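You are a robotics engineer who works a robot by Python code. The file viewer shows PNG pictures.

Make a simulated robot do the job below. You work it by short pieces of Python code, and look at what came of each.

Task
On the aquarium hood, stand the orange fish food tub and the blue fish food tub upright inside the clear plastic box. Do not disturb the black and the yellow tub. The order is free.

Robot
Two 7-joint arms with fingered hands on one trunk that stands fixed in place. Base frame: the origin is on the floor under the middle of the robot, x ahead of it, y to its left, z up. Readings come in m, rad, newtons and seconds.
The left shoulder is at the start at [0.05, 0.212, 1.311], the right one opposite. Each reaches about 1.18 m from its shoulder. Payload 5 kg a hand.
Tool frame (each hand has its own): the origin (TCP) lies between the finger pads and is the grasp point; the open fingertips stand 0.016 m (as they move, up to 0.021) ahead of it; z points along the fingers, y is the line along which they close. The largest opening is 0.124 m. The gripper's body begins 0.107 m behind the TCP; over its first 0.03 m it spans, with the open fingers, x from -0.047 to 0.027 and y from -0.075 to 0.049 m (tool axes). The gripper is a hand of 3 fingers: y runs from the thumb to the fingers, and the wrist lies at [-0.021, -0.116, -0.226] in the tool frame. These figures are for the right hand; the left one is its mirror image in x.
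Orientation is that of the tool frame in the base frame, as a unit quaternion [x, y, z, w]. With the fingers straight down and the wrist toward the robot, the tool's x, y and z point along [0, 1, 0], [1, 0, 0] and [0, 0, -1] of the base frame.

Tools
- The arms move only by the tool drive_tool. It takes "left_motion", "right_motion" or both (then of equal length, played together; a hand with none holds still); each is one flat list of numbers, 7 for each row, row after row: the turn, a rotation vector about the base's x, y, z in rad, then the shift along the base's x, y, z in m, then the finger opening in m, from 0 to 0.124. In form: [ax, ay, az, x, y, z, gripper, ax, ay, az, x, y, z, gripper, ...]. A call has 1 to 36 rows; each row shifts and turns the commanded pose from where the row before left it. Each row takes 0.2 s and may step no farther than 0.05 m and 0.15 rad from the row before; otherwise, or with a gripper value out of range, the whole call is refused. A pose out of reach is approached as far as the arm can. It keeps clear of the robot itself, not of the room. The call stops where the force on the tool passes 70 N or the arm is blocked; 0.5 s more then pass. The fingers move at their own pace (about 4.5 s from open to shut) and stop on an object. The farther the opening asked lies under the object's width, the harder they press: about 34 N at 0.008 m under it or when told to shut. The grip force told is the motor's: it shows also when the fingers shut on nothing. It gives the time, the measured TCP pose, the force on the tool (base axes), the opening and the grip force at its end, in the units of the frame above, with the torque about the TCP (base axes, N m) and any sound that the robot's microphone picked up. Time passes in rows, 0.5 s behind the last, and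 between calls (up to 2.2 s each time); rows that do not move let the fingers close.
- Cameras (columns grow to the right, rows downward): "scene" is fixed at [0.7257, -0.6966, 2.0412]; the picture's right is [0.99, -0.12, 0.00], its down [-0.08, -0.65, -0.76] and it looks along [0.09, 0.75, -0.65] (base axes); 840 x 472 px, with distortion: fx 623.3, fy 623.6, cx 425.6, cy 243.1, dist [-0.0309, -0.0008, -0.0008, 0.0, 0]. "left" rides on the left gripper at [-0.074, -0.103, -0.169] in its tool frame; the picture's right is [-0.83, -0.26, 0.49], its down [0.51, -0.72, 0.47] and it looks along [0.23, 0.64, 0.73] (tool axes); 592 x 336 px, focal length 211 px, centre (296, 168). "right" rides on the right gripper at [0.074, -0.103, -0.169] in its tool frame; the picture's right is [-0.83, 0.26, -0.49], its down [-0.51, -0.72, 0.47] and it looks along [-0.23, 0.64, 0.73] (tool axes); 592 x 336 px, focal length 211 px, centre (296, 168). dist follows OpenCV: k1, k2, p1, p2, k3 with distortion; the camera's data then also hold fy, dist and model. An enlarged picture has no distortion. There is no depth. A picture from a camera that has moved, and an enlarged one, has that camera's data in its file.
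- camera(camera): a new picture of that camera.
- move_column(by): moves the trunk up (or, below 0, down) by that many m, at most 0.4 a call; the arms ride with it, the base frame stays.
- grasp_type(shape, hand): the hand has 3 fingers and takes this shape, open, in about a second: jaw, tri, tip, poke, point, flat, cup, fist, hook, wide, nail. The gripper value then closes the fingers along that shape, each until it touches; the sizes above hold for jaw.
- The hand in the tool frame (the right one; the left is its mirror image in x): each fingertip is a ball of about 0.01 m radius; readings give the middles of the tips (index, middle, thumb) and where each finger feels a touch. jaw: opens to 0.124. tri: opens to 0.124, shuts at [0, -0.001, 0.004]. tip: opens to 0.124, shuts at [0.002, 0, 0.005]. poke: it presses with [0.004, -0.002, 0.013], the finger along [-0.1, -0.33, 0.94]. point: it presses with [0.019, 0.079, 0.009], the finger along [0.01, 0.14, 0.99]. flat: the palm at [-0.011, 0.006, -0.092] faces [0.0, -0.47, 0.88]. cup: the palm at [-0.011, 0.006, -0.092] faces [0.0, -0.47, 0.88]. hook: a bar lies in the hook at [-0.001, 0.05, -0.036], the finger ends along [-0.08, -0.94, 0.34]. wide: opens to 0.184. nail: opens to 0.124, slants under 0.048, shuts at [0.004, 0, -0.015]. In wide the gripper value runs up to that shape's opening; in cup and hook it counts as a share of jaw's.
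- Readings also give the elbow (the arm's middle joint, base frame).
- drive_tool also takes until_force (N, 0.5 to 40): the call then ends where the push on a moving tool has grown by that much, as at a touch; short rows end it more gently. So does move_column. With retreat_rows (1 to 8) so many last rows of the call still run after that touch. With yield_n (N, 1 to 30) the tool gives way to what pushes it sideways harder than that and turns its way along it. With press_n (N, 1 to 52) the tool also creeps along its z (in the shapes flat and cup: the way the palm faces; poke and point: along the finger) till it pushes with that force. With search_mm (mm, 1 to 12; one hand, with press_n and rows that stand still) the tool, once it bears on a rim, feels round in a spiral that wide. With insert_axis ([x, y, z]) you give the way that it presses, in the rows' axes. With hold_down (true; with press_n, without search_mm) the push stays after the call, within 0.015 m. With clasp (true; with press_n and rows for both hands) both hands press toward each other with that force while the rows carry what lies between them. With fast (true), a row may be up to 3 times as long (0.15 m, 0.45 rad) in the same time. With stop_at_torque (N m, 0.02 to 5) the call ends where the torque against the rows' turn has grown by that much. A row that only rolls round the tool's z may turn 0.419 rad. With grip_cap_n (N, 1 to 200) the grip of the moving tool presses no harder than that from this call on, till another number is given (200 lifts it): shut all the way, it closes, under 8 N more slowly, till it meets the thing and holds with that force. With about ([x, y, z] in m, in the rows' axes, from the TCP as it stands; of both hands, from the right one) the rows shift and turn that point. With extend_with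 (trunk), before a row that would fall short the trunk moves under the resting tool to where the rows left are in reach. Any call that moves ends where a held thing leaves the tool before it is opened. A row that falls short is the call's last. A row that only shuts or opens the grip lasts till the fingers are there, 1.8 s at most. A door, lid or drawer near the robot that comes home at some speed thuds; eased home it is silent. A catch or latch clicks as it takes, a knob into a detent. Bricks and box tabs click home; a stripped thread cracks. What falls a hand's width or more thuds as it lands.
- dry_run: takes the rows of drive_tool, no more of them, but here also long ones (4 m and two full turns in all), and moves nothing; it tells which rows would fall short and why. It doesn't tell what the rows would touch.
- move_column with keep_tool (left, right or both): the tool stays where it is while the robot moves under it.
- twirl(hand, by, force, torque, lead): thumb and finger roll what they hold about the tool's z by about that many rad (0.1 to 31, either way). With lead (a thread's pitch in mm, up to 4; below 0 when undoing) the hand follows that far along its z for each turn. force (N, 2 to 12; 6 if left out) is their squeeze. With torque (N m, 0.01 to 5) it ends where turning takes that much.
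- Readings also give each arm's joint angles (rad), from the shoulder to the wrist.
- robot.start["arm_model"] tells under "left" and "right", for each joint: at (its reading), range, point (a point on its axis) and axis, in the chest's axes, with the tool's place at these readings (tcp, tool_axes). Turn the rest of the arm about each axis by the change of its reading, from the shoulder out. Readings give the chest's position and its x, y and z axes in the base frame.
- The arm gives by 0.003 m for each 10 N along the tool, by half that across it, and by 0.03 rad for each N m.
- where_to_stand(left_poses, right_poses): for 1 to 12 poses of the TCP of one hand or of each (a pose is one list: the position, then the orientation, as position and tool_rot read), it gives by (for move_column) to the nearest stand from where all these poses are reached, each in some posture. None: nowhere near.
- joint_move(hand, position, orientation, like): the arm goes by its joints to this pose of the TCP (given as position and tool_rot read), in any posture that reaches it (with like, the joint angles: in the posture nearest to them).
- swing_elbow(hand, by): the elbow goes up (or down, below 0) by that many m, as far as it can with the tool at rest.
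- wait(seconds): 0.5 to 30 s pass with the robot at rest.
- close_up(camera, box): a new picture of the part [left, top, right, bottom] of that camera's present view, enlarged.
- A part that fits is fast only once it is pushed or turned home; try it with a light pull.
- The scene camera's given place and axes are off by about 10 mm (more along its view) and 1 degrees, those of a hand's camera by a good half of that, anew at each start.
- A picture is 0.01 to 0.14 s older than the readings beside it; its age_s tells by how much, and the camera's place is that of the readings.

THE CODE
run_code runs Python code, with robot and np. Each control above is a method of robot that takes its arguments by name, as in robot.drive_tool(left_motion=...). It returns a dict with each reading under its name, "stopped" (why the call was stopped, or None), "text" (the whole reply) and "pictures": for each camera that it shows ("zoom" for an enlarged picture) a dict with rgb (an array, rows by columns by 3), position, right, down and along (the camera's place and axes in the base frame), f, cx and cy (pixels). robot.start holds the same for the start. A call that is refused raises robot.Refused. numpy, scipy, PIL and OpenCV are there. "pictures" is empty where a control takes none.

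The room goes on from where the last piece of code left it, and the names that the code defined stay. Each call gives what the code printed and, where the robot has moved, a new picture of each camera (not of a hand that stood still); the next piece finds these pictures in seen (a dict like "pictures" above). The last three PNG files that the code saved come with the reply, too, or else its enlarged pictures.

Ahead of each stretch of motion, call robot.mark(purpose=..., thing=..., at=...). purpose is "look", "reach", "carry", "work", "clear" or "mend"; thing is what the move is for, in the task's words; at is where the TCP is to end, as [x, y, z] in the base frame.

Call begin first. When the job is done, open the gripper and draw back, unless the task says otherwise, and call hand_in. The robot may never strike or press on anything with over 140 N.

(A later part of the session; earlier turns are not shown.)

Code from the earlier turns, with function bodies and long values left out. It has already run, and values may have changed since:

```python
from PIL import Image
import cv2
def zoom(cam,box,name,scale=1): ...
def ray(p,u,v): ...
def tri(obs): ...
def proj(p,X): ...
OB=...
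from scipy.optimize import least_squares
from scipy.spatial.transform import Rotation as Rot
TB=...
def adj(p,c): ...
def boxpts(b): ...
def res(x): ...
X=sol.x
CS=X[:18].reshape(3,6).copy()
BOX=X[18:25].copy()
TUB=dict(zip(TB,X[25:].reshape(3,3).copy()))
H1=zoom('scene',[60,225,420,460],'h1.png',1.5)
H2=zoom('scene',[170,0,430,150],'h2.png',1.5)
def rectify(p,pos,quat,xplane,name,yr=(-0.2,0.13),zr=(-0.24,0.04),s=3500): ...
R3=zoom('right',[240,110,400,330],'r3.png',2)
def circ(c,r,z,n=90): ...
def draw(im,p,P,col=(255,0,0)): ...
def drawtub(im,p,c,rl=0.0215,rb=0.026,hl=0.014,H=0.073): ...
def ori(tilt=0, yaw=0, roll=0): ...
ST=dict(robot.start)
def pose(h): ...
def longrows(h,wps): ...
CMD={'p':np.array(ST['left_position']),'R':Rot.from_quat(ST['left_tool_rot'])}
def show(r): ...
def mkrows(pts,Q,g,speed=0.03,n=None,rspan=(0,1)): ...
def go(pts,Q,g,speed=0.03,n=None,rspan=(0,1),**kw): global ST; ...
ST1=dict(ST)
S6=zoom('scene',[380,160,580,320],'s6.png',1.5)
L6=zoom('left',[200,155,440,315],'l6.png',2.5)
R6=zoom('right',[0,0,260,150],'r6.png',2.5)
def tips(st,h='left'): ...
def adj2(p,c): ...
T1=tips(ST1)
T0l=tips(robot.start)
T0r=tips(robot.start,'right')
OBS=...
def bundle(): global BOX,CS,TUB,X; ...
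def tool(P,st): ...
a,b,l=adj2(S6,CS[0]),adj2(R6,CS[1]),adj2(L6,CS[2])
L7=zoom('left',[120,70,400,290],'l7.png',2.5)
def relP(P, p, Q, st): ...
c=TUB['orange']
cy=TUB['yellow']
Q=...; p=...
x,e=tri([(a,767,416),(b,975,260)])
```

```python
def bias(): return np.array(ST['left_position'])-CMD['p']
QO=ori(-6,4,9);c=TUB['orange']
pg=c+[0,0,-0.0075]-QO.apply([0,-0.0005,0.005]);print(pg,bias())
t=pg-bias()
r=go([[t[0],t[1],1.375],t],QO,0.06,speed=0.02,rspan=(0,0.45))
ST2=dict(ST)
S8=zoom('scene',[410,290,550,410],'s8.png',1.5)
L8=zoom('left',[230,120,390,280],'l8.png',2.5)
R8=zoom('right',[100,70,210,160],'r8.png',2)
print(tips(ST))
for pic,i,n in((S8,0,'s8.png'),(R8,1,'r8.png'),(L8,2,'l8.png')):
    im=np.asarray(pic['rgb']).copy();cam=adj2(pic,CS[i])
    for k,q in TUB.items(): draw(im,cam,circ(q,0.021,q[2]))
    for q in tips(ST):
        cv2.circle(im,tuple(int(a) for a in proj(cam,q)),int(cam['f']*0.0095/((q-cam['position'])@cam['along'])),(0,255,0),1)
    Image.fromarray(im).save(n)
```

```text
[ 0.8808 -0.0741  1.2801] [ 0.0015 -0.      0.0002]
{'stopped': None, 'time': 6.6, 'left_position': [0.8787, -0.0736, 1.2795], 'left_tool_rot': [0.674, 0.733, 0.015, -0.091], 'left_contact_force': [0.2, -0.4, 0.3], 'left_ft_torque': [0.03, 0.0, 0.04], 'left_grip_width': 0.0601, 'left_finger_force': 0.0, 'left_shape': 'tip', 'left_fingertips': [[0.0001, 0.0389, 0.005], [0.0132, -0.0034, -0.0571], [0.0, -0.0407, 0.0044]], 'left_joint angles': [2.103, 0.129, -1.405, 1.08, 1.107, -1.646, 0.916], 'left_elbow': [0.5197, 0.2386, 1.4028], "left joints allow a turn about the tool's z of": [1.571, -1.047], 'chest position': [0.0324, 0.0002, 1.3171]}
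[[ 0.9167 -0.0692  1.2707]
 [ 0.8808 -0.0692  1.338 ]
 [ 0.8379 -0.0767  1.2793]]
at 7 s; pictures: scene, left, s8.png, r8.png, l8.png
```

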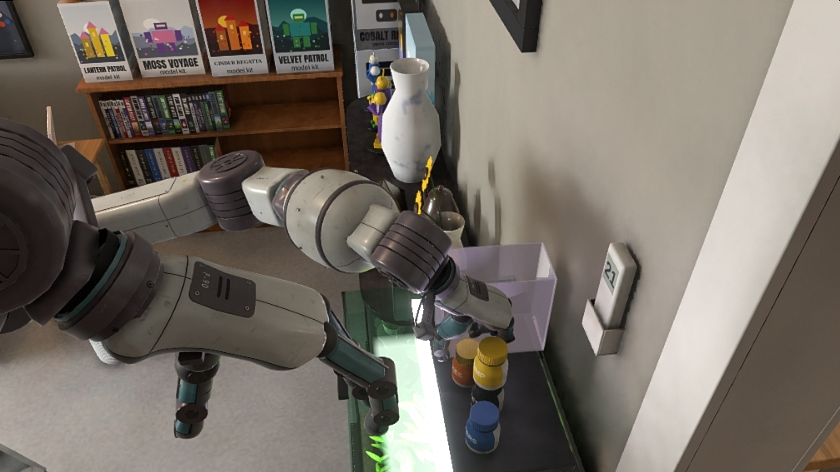

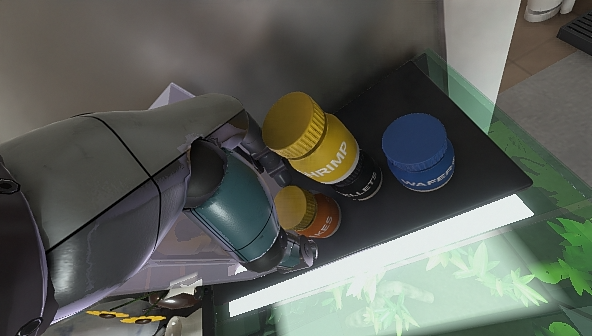

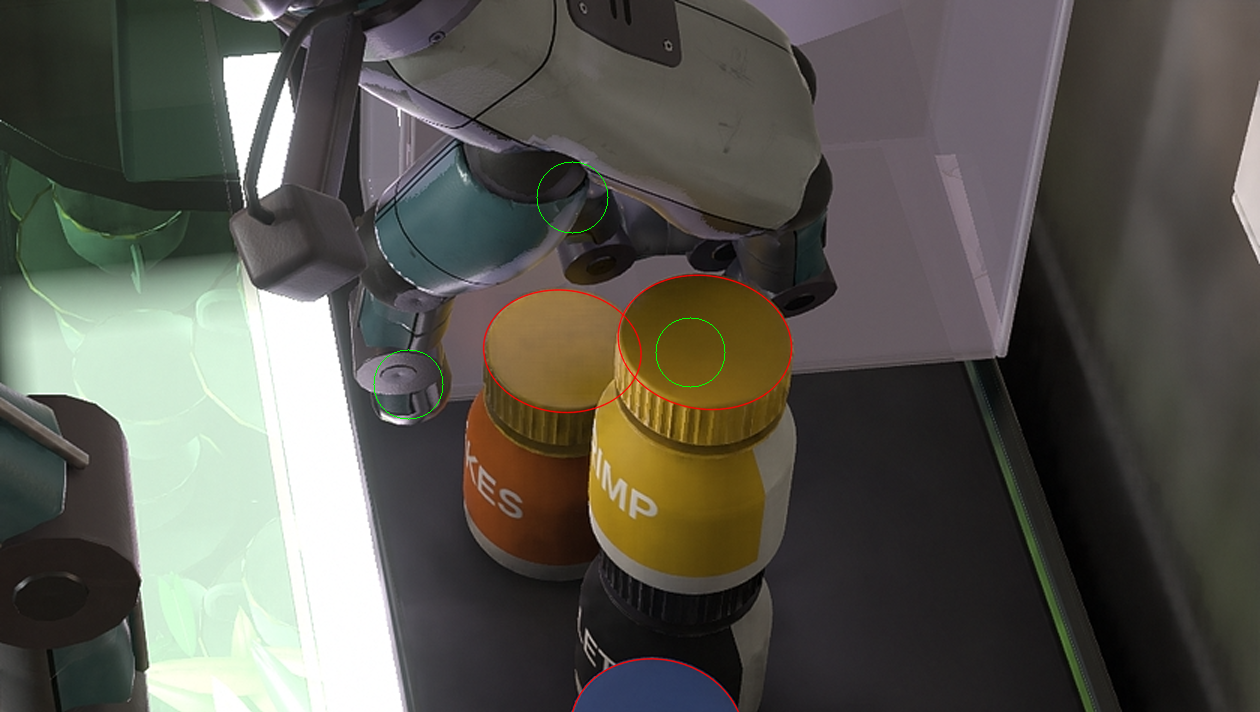

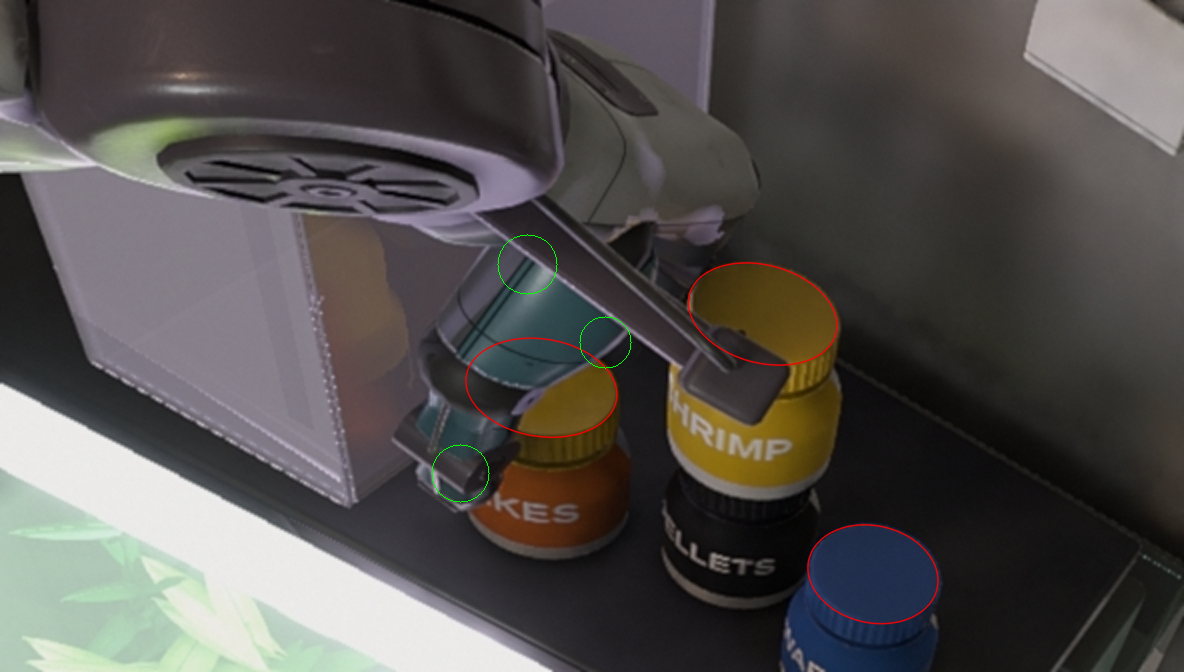

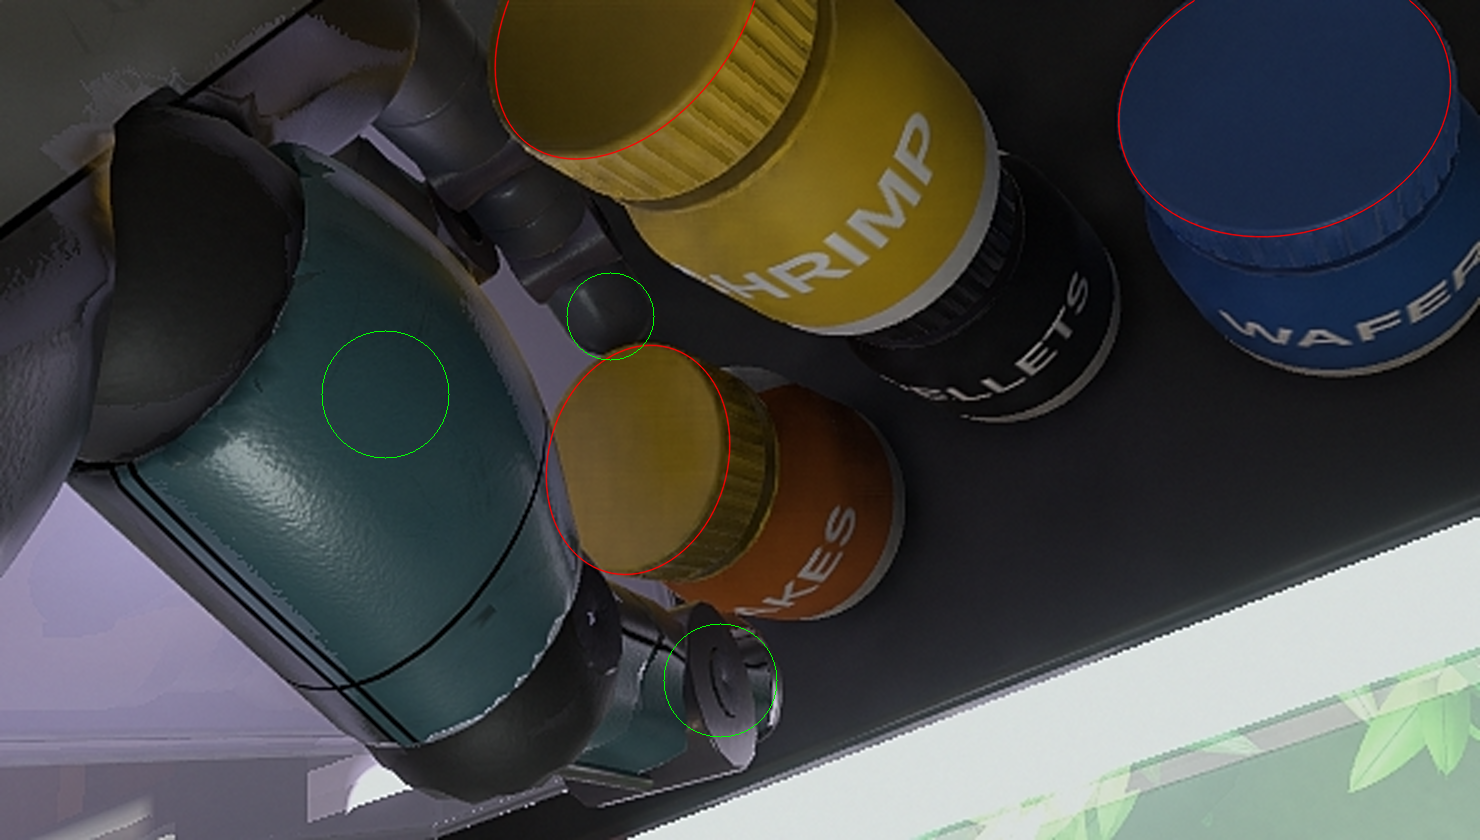

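```python
r=go([CMD['p']+[0.002,-0.0002,0]],QO,0.0,n=6,grip_cap_n=10)
print(r['text']);print(tips(ST))
def overlay(specs,tubs=None,box=False):
    out=[]
    for cn,bx,sc in specs:
        i=['scene','right','left'].index(cn);n=cn+'_o.png'
        pic=zoom(cn,bx,n,sc);out.append(pic)
        im=np.asarray(pic['rgb']).copy();cam=adj2(pic,CS[i])
        for k,q in (tubs or TUB).items():
            draw(im,cam,circ(q,0.021,q[2]));draw(im,cam,circ(q,0.0245,q[2]-0.069),(0,255,255))
        for q in tips(ST)[[0,2]]:
            cv2.circle(im,tuple(int(a) for a in proj(cam,q)),int(cam['f']*0.0095/((q-cam['position'])@cam['along'])),(0,255,0),1)
        if box:
            B=boxpts(BOX)
            for zn in('top','bot'): draw(im,cam,np.array([B[f'{zn} {k}'] for k in('near left','far left','far right','near right','near left')]),(255,255,0))
        Image.fromarray(im).save(n)
    return out
_=overlay([('scene',[410,290,550,410],1.5),('left',[230,120,390,280],2.5)])
```

```text
{'stopped': None, 'time': 9.2, 'left_position': [0.8815, -0.0738, 1.2799], 'left_tool_rot': [0.675, 0.732, 0.015, -0.092], 'left_contact_force': [-0.7, 0.6, 0.9], 'left_ft_torque': [-0.01, 0.02, -0.01], 'left_grip_width': 0.0365, 'left_finger_force': 9.6, 'left_shape': 'tip', 'left_fingertips': [[-0.0021, 0.0276, 0.0051], [0.0133, -0.0034, -0.0708], [0.0001, -0.0301, 0.0037]], 'left_touch': [[-0.0014, 0.0198, 0.0049], None, [-0.0004, -0.0217, 0.0016]], 'left_joint angles': [2.103, 0.127, -1.405, 1.073, 1.107, -1.642, 0.913], 'left_elbow': [0.5182, 0.2361, 1.4046], "left joints allow a turn about the tool's z of": [1.571, -1.047], 'chest position': [0.0325, 0.0002, 1.3171]}
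time: 9.2
left_position: [0.8815, -0.0738, 1.2799]
left_tool_rot: [0.675, 0.732, 0.015, -0.092]
left_contact_force: [-0.7, 0.6, 0.9]
left_ft_torque: [-0.01, 0.02, -0.01]
left_grip_width: 0.0365
left_finger_force: 9.6
left_shape: tip
left_fingertips: [[-0.0021, 0.0276, 0.0051], [0.0133, -0.0034, -0.0708], [0.0001, -0.0301, 0.0037]]
left_touch: [[-0.0014, 0.0198, 0.0049], -, [-0.0004, -0.0217, 0.0016]]
left_joint angles: [2.103, 0.127, -1.405, 1.073, 1.107, -1.642, 0.913]
left_elbow: [0.5182, 0.2361, 1.4046]
right_position: [0.6531, -0.4023, 1.6327]
right_tool_rot: [0.707, 0.707, 0.0, 0.0]
right_contact_force: [-0.4, 0.0, -0.3]
right_ft_torque: [0.02, -0.03, -0.01]
right_grip_width: 0.124
right_finger_force: 0.0
right_shape: jaw
right_fingertips: [[0.0083, 0.0706, 0.0041], [-0.016, 0.0724, 0.0055], [0.0003, -0.0714, 0.0022]]
right_joint angles: [0.093, 2.347, 0.763, 1.353, 2.079, -1.41, 0.33]
right_elbow: [0.167, -0.5349, 1.6472]
left joints allow a turn about the tool's z of: [1.571, -1.047]
trunk travel left (down, up): [-0.498, 0.066]
chest position: [0.0325, 0.0002, 1.3171]
chest axes: [[0.94, 0.0, -0.3412], [0.0, 1.0, 0.0], [0.3412, 0.0, 0.94]]
[[ 0.9084 -0.0727  1.2717]
 [ 0.8853 -0.0713  1.3519]
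 [ 0.8512 -0.0758  1.2794]]
at 9 s; pictures: scene, left, scene_o.png, left_o.png
```

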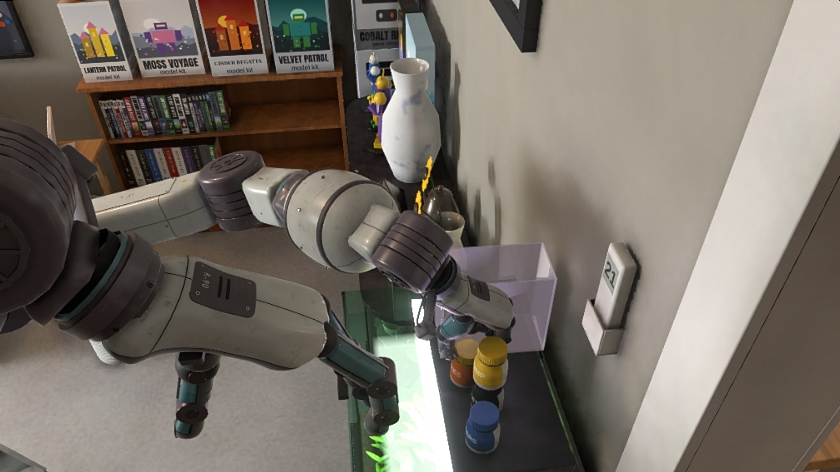

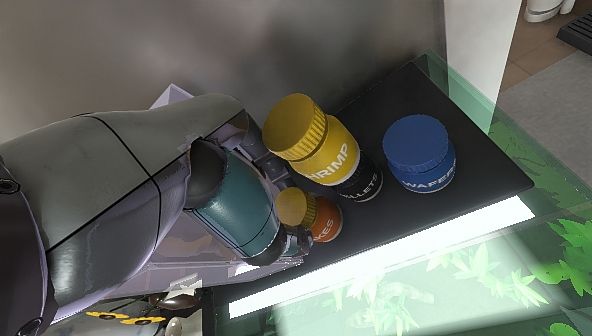

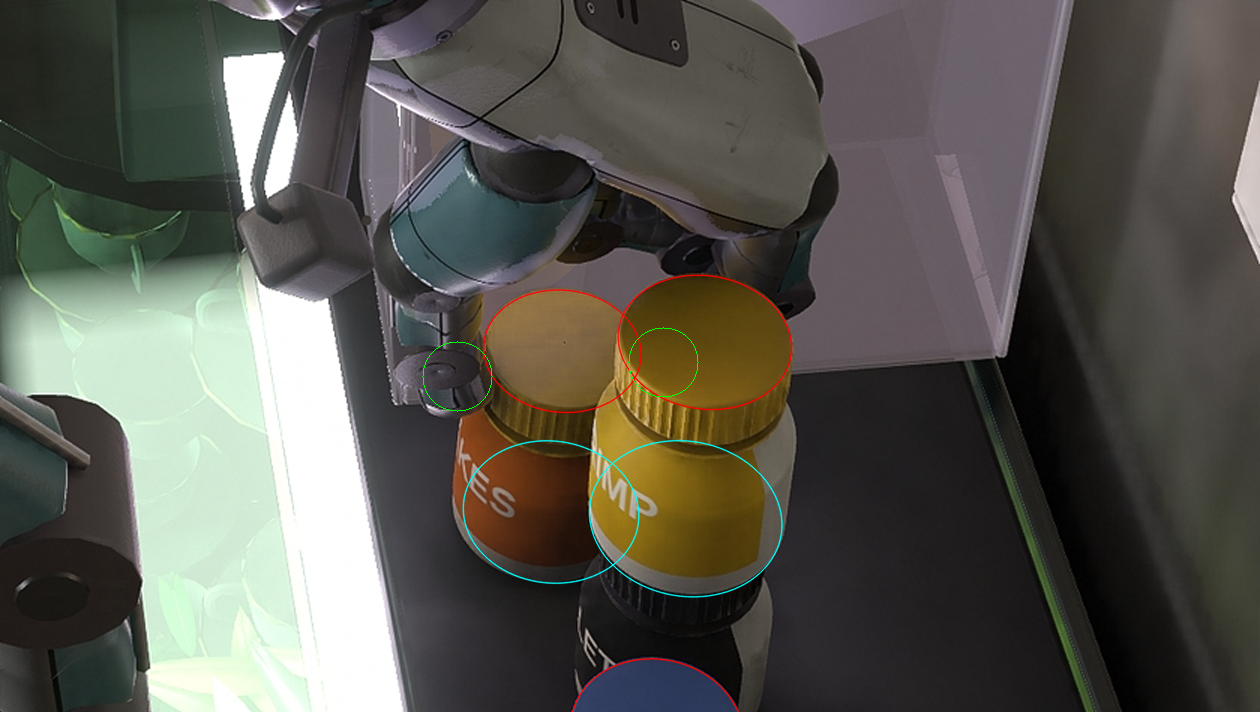

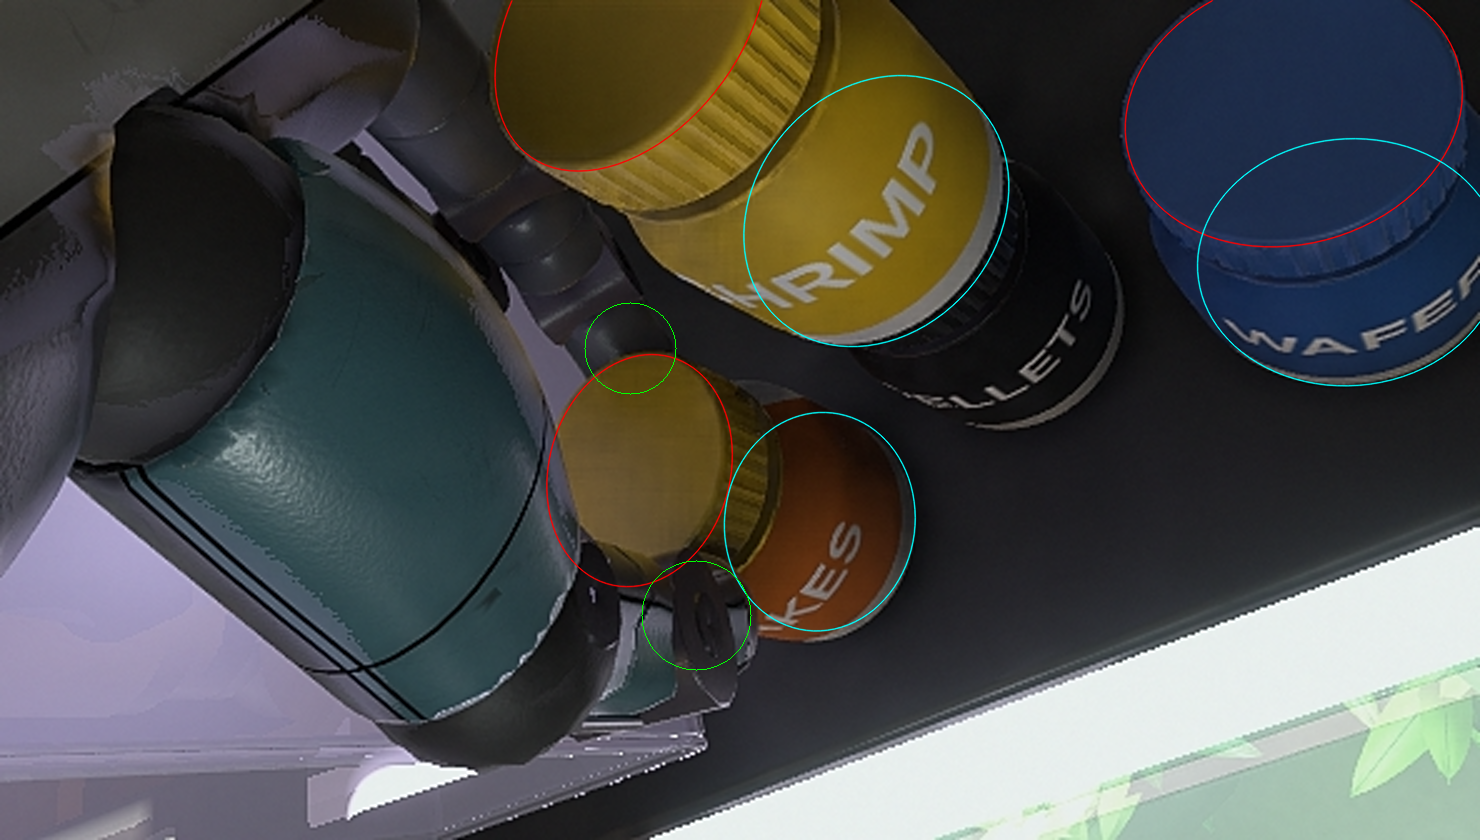

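```python
def boxxy(dx,dy): 
    y=BOX[2];return np.array([BOX[0]+dx*np.cos(y)-dy*np.sin(y),BOX[1]+dx*np.sin(y)+dy*np.cos(y)])
robot.mark(purpose='carry',thing='orange fish food tub',at=[*map(float,boxxy(-0.023,0.009)),1.283])
r=go([CMD['p']+[0,0.001,0.025]],QO,0.0,n=4)
TO=dict(TUB);LO=tool(TUB['orange'],{'left_position':[0.8815,-0.0738,1.2799],'left_tool_rot':[0.675,0.732,0.015,-0.092]})
def held(L): p,R=pose('left');return p+R.apply(L)
TO['orange']=held(LO)
_=overlay([('scene',[410,280,550,400],1.5),('left',[230,120,390,280],2.5),('right',[100,70,210,160],2)],TO)
```

```text
{'stopped': None, 'time': 10.6, 'left_position': [0.8812, -0.073, 1.3043], 'left_tool_rot': [0.675, 0.732, 0.015, -0.092], 'left_contact_force': [0.3, -0.4, -0.2], 'left_ft_torque': [-0.02, 0.0, 0.02], 'left_grip_width': 0.0365, 'left_finger_force': 9.9, 'left_shape': 'tip', 'left_fingertips': [[-0.0021, 0.0276, 0.0051], [0.0133, -0.0034, -0.0708], [0.0001, -0.0301, 0.0037]], 'left_touch': [[-0.0008, 0.0196, 0.0059], None, [-0.0004, -0.0215, 0.0023]], 'left_joint angles': [2.129, 0.112, -1.386, 1.037, 1.112, -1.662, 0.883], 'left_elbow': [0.5197, 0.2288, 1.415], "left joints allow a turn about the tool's z of": [1.396, -1.047], 'chest position': [0.0326, 0.0001, 1.3171]}
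at 11 s; pictures: scene, left, scene_o.png, left_o.png, right_o.png
```

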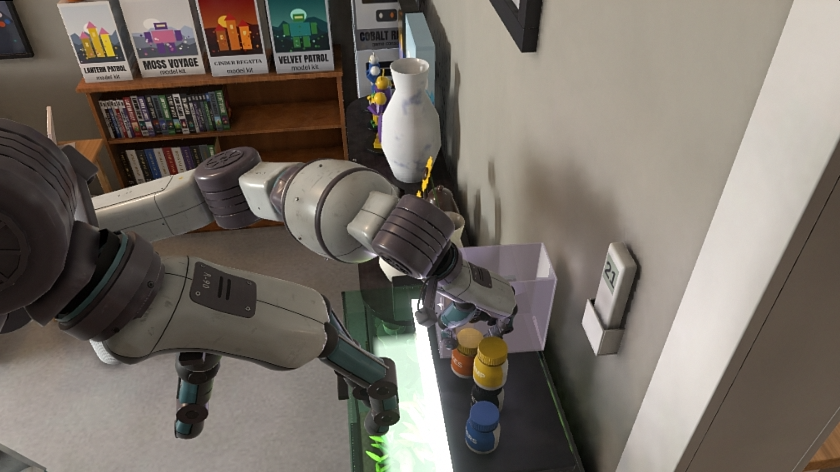

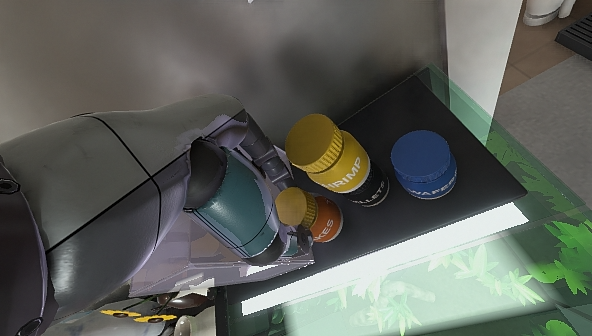

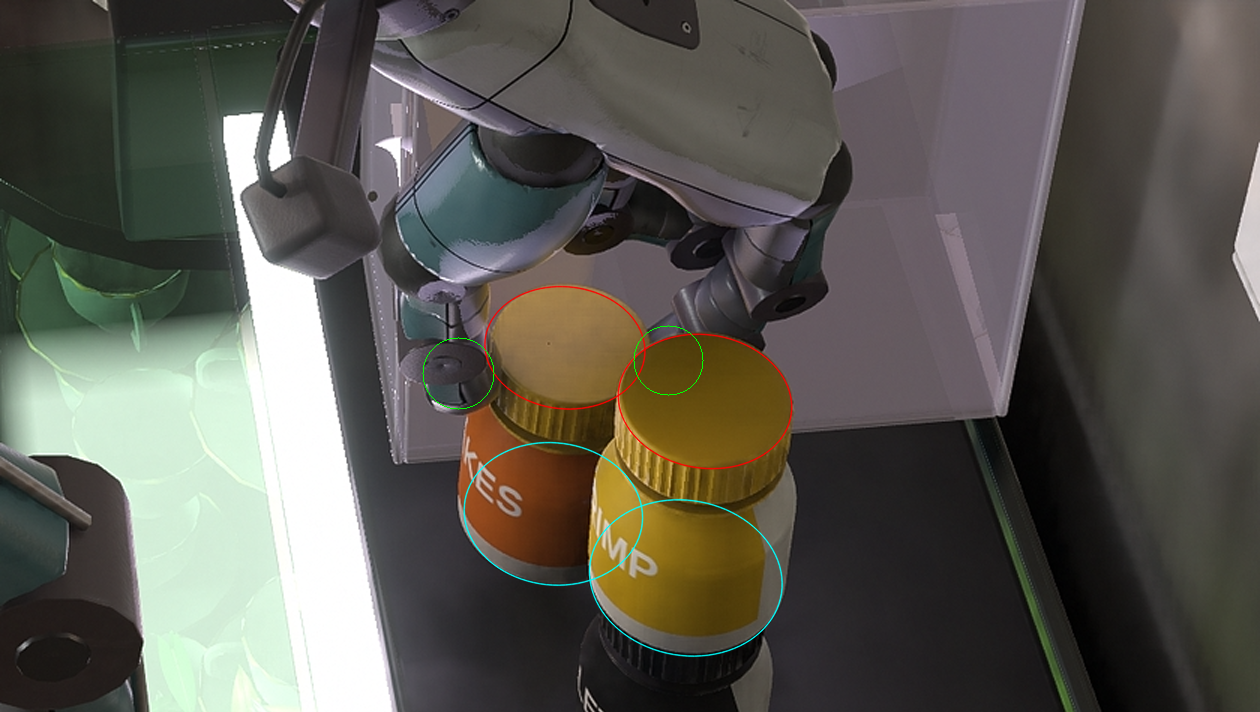

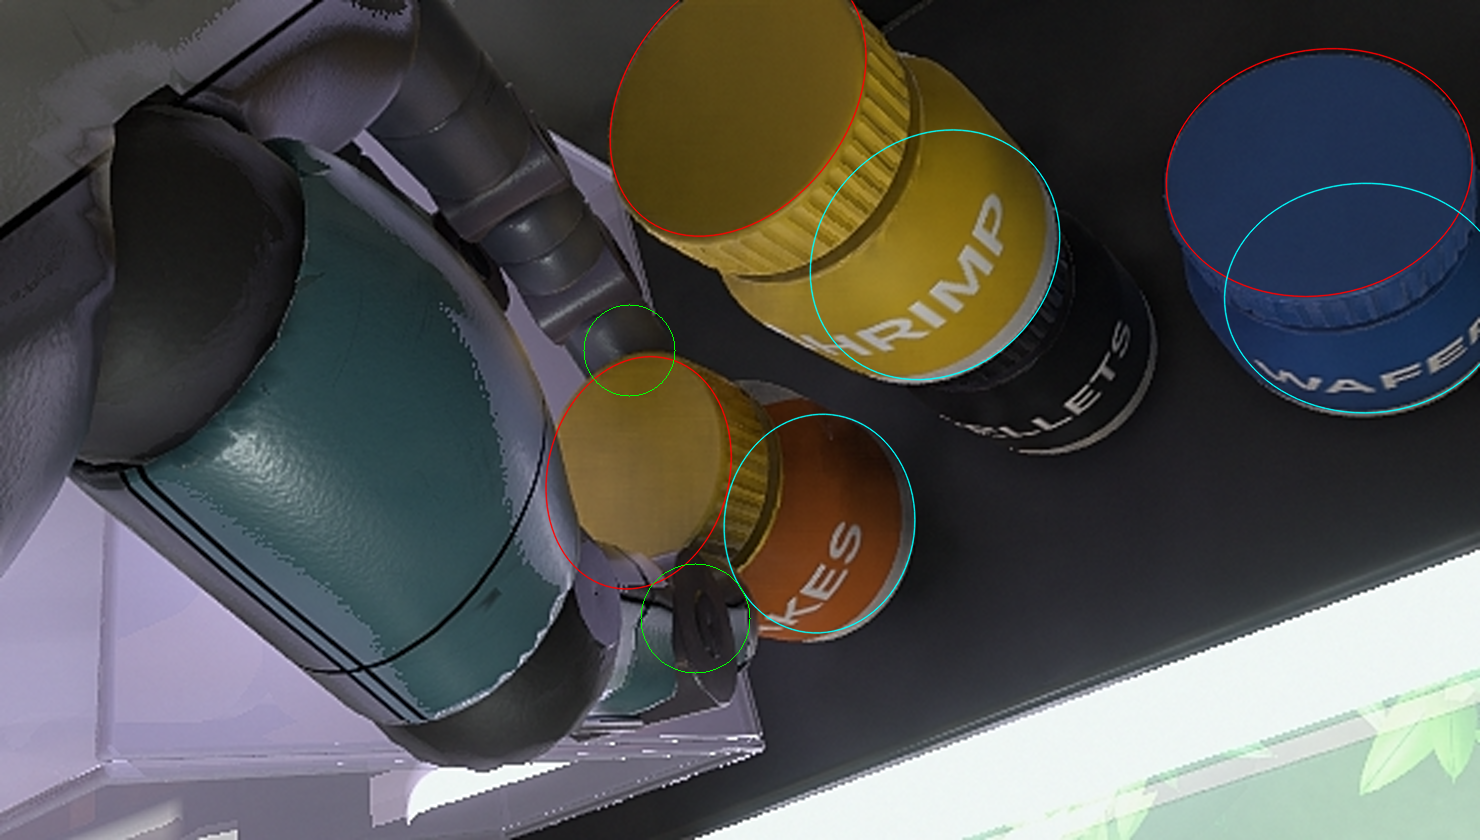

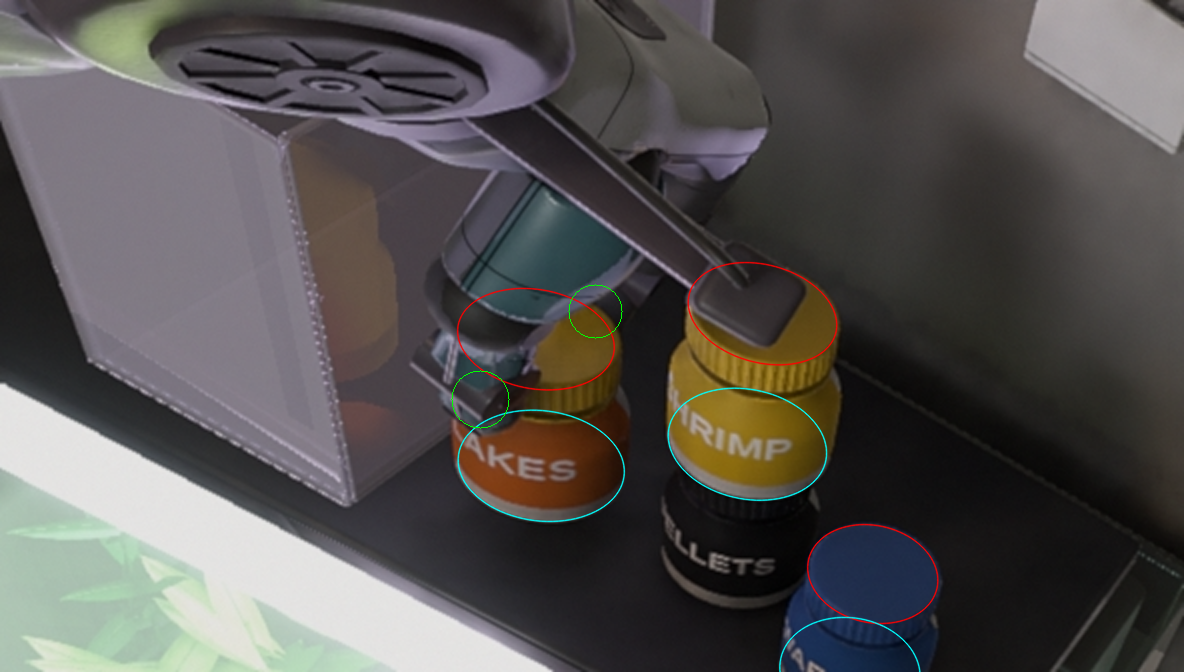

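```python
QP=ori(-6,np.degrees(BOX[2])-4,9)
xy=boxxy(-0.022,0.012);p=CMD['p']
pts=[[p[0],p[1],1.40],[p[0],p[1],1.455],[p[0]+0.008,p[1]+0.02,1.478],[xy[0]-0.006,xy[1]-0.02,1.478],[xy[0],xy[1],1.462]]
rows,path=mkrows(pts,QP,0,speed=0.03,rspan=(0.35,1));print(path)
r=go(pts,QP,0.0,speed=0.03,rspan=(0.35,1))
TO['orange']=held(LO);ST3=dict(ST)
P3=overlay([('scene',[410,200,590,370],1.8),('left',[180,100,400,336],2.5),('right',[40,0,200,150],2.5)],TO,True)
```

```text
[[ 0.8813 -0.0733  1.3049]
 [ 0.8813 -0.0733  1.3088]
 [ 0.8813 -0.0733  1.3198]
 [ 0.8813 -0.0733  1.3366]
 [ 0.8813 -0.0733  1.3582]
 [ 0.8813 -0.0733  1.3832]
 [ 0.8813 -0.0733  1.4109]
 [ 0.8813 -0.0733  1.4406]
 [ 0.8834 -0.0683  1.4671]
 [ 0.8917 -0.0461  1.478 ]
 [ 0.8991 -0.0212  1.478 ]
 [ 0.9051  0.0003  1.478 ]
 [ 0.9093  0.0142  1.4738]
 [ 0.9117  0.0223  1.4652]
 [ 0.9125  0.025   1.462 ]]
{'stopped': None, 'time': 13.9, 'left_position': [0.9126, 0.0255, 1.4626], 'left_tool_rot': [0.736, 0.67, 0.024, -0.09], 'left_contact_force': [-0.2, -0.6, -0.9], 'left_ft_torque': [0.02, -0.01, 0.0], 'left_grip_width': 0.038, 'left_finger_force': 9.9, 'left_shape': 'tip', 'left_fingertips': [[-0.0005, 0.0258, 0.0058], [0.0133, -0.0034, -0.0708], [-0.001, -0.03, 0.0034]], 'left_touch': [[-0.0017, 0.0198, 0.0054], None, [-0.0009, -0.0213, 0.0013]], 'left_joint angles': [2.307, 0.131, -1.33, 0.752, 1.227, -1.635, 0.426], 'left_elbow': [0.4897, 0.2398, 1.4965], "left joints allow a turn about the tool's z of": [0.698, -0.873], 'chest position': [0.0332, -0.0002, 1.3145]}
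at 14 s; pictures: scene, left, scene_o.png, left_o.png, right_o.png
```

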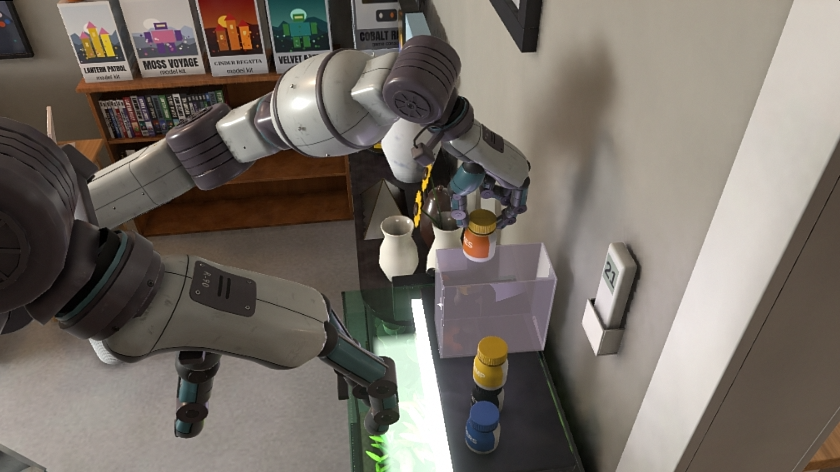

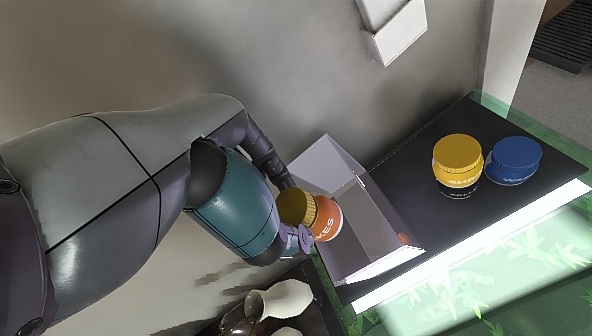

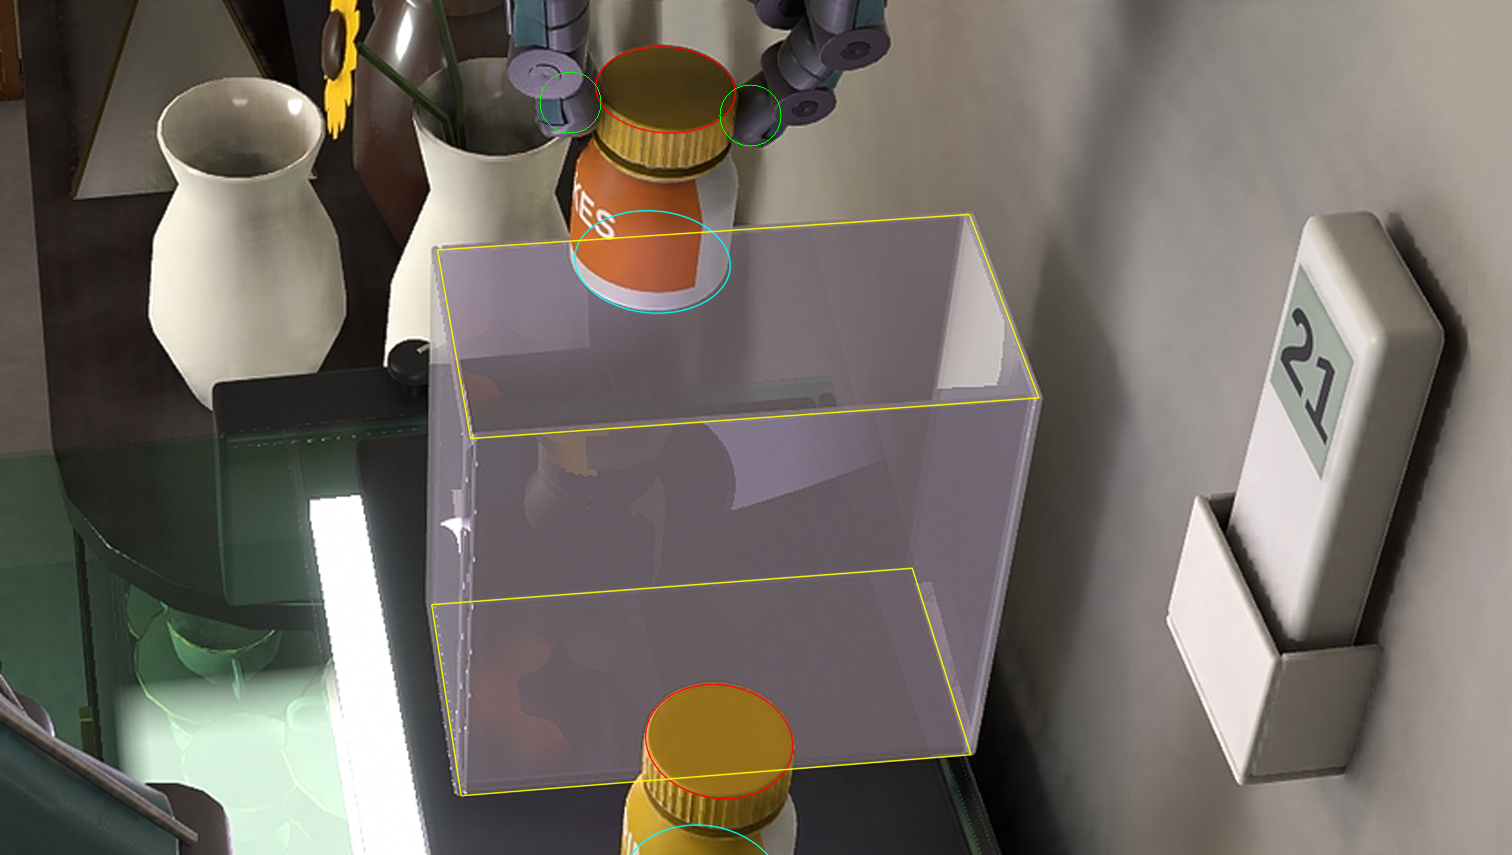

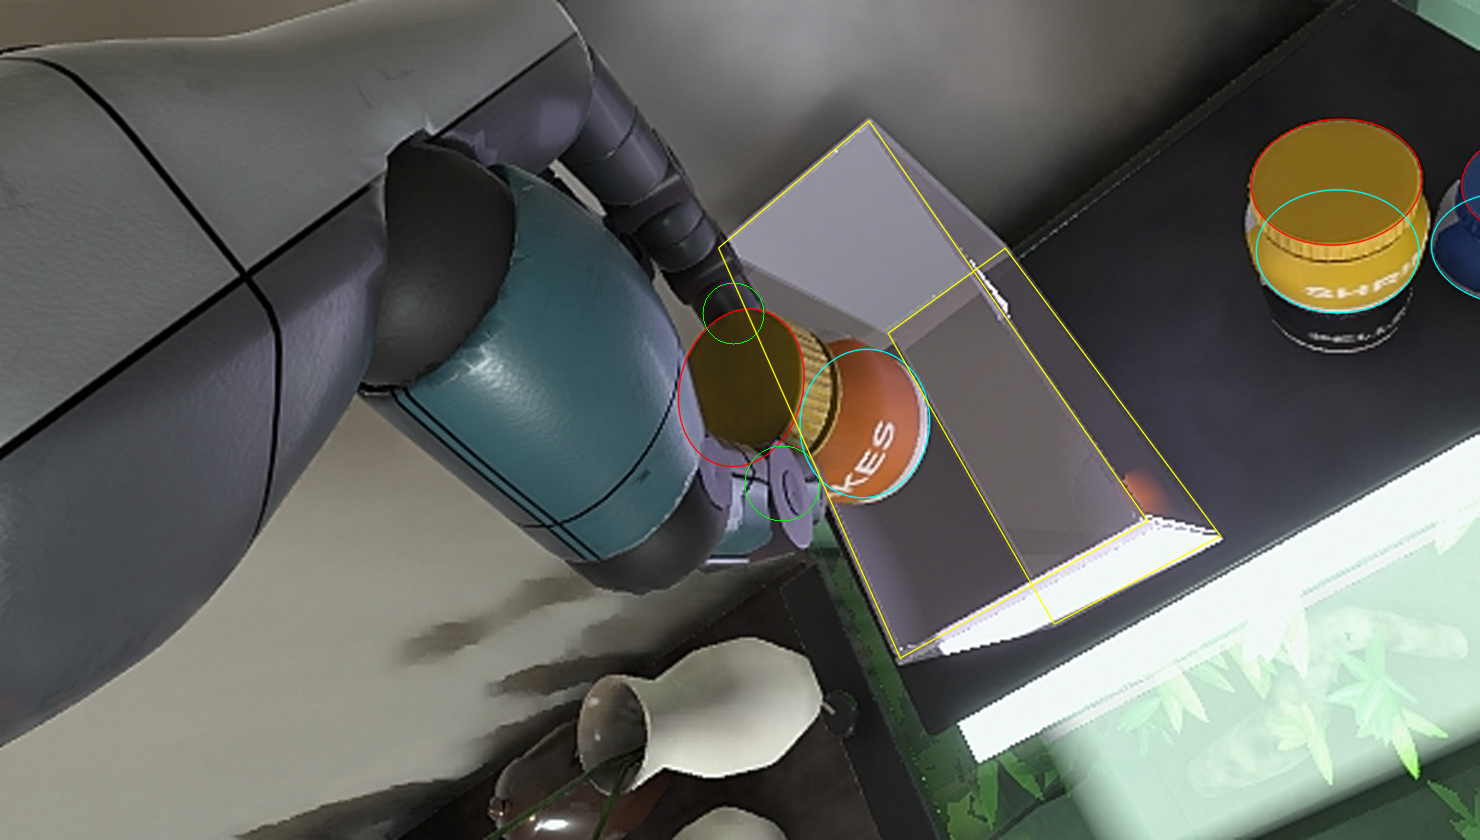

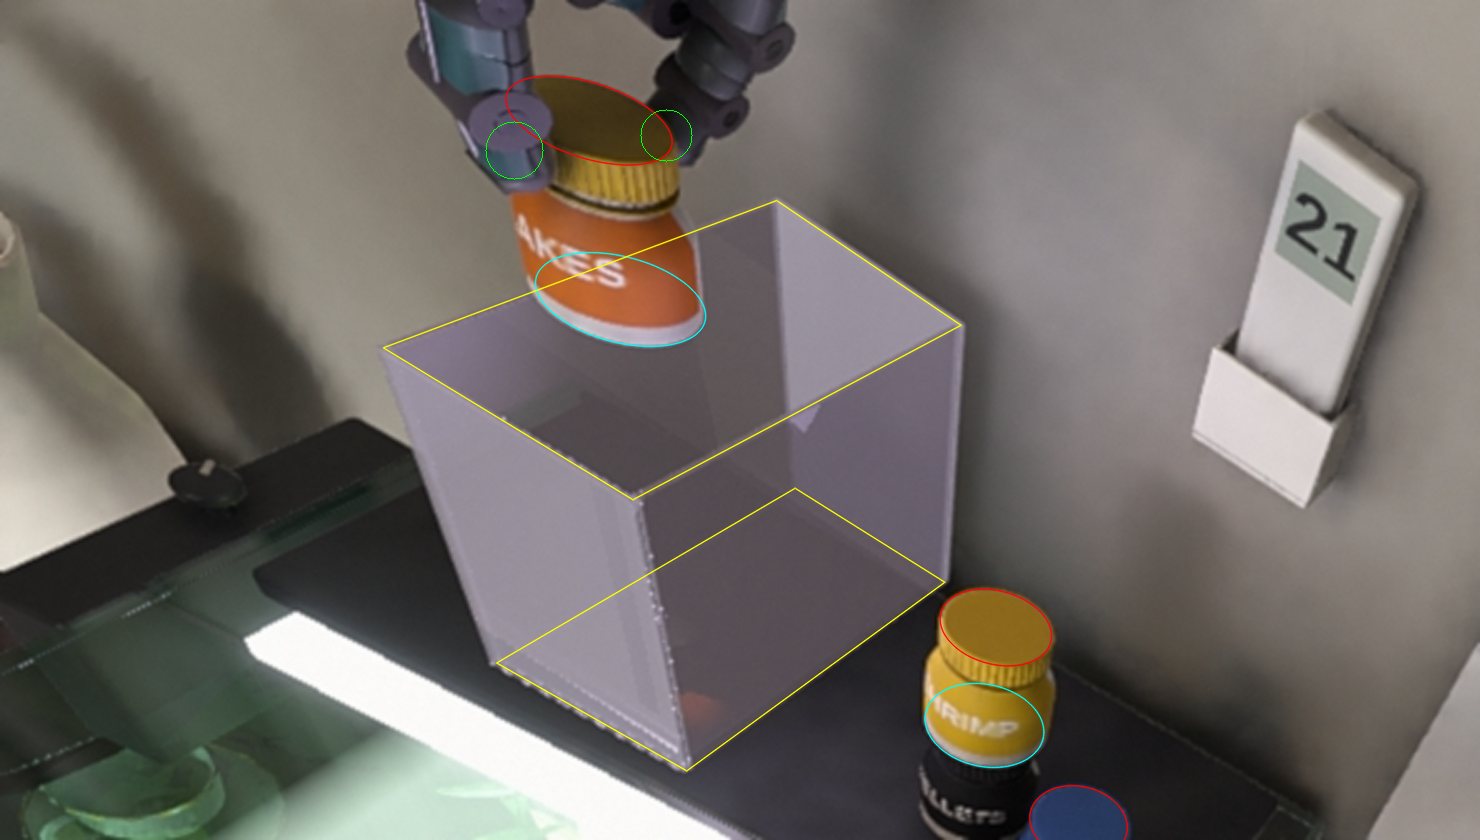

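```python
xy=boxxy(-0.022,0.0115)
r=go([[xy[0],xy[1],1.335]],QP,0.0,speed=0.022)
TO['orange']=held(LO);ST4=dict(ST)
P4=overlay([('scene',[410,200,590,370],1.8),('left',[130,70,400,336],2.5),('right',[40,0,200,150],2.5)],TO,True)
```

```text
{'stopped': None, 'time': 16.1, 'left_position': [0.9135, 0.0261, 1.3361], 'left_tool_rot': [0.736, 0.67, 0.025, -0.091], 'left_contact_force': [1.0, 0.4, 0.2], 'left_ft_torque': [0.03, -0.01, 0.01], 'left_grip_width': 0.0378, 'left_finger_force': 9.5, 'left_shape': 'tip', 'left_fingertips': [[-0.0005, 0.0258, 0.0058], [0.0131, -0.0015, -0.0711], [0.0006, -0.0302, 0.0024]], 'left_touch': [[-0.0013, 0.0206, 0.0054], None, [-0.0004, -0.0215, 0.0025]], 'left_joint angles': [2.136, 0.251, -1.351, 1.035, 1.162, -1.569, 0.59], 'left_elbow': [0.5101, 0.2951, 1.4222], "left joints allow a turn about the tool's z of": [1.222, -1.396], 'chest position': [0.0308, 0.0002, 1.3178]}
at 16 s; pictures: scene, left, scene_o.png, left_o.png, right_o.png
```

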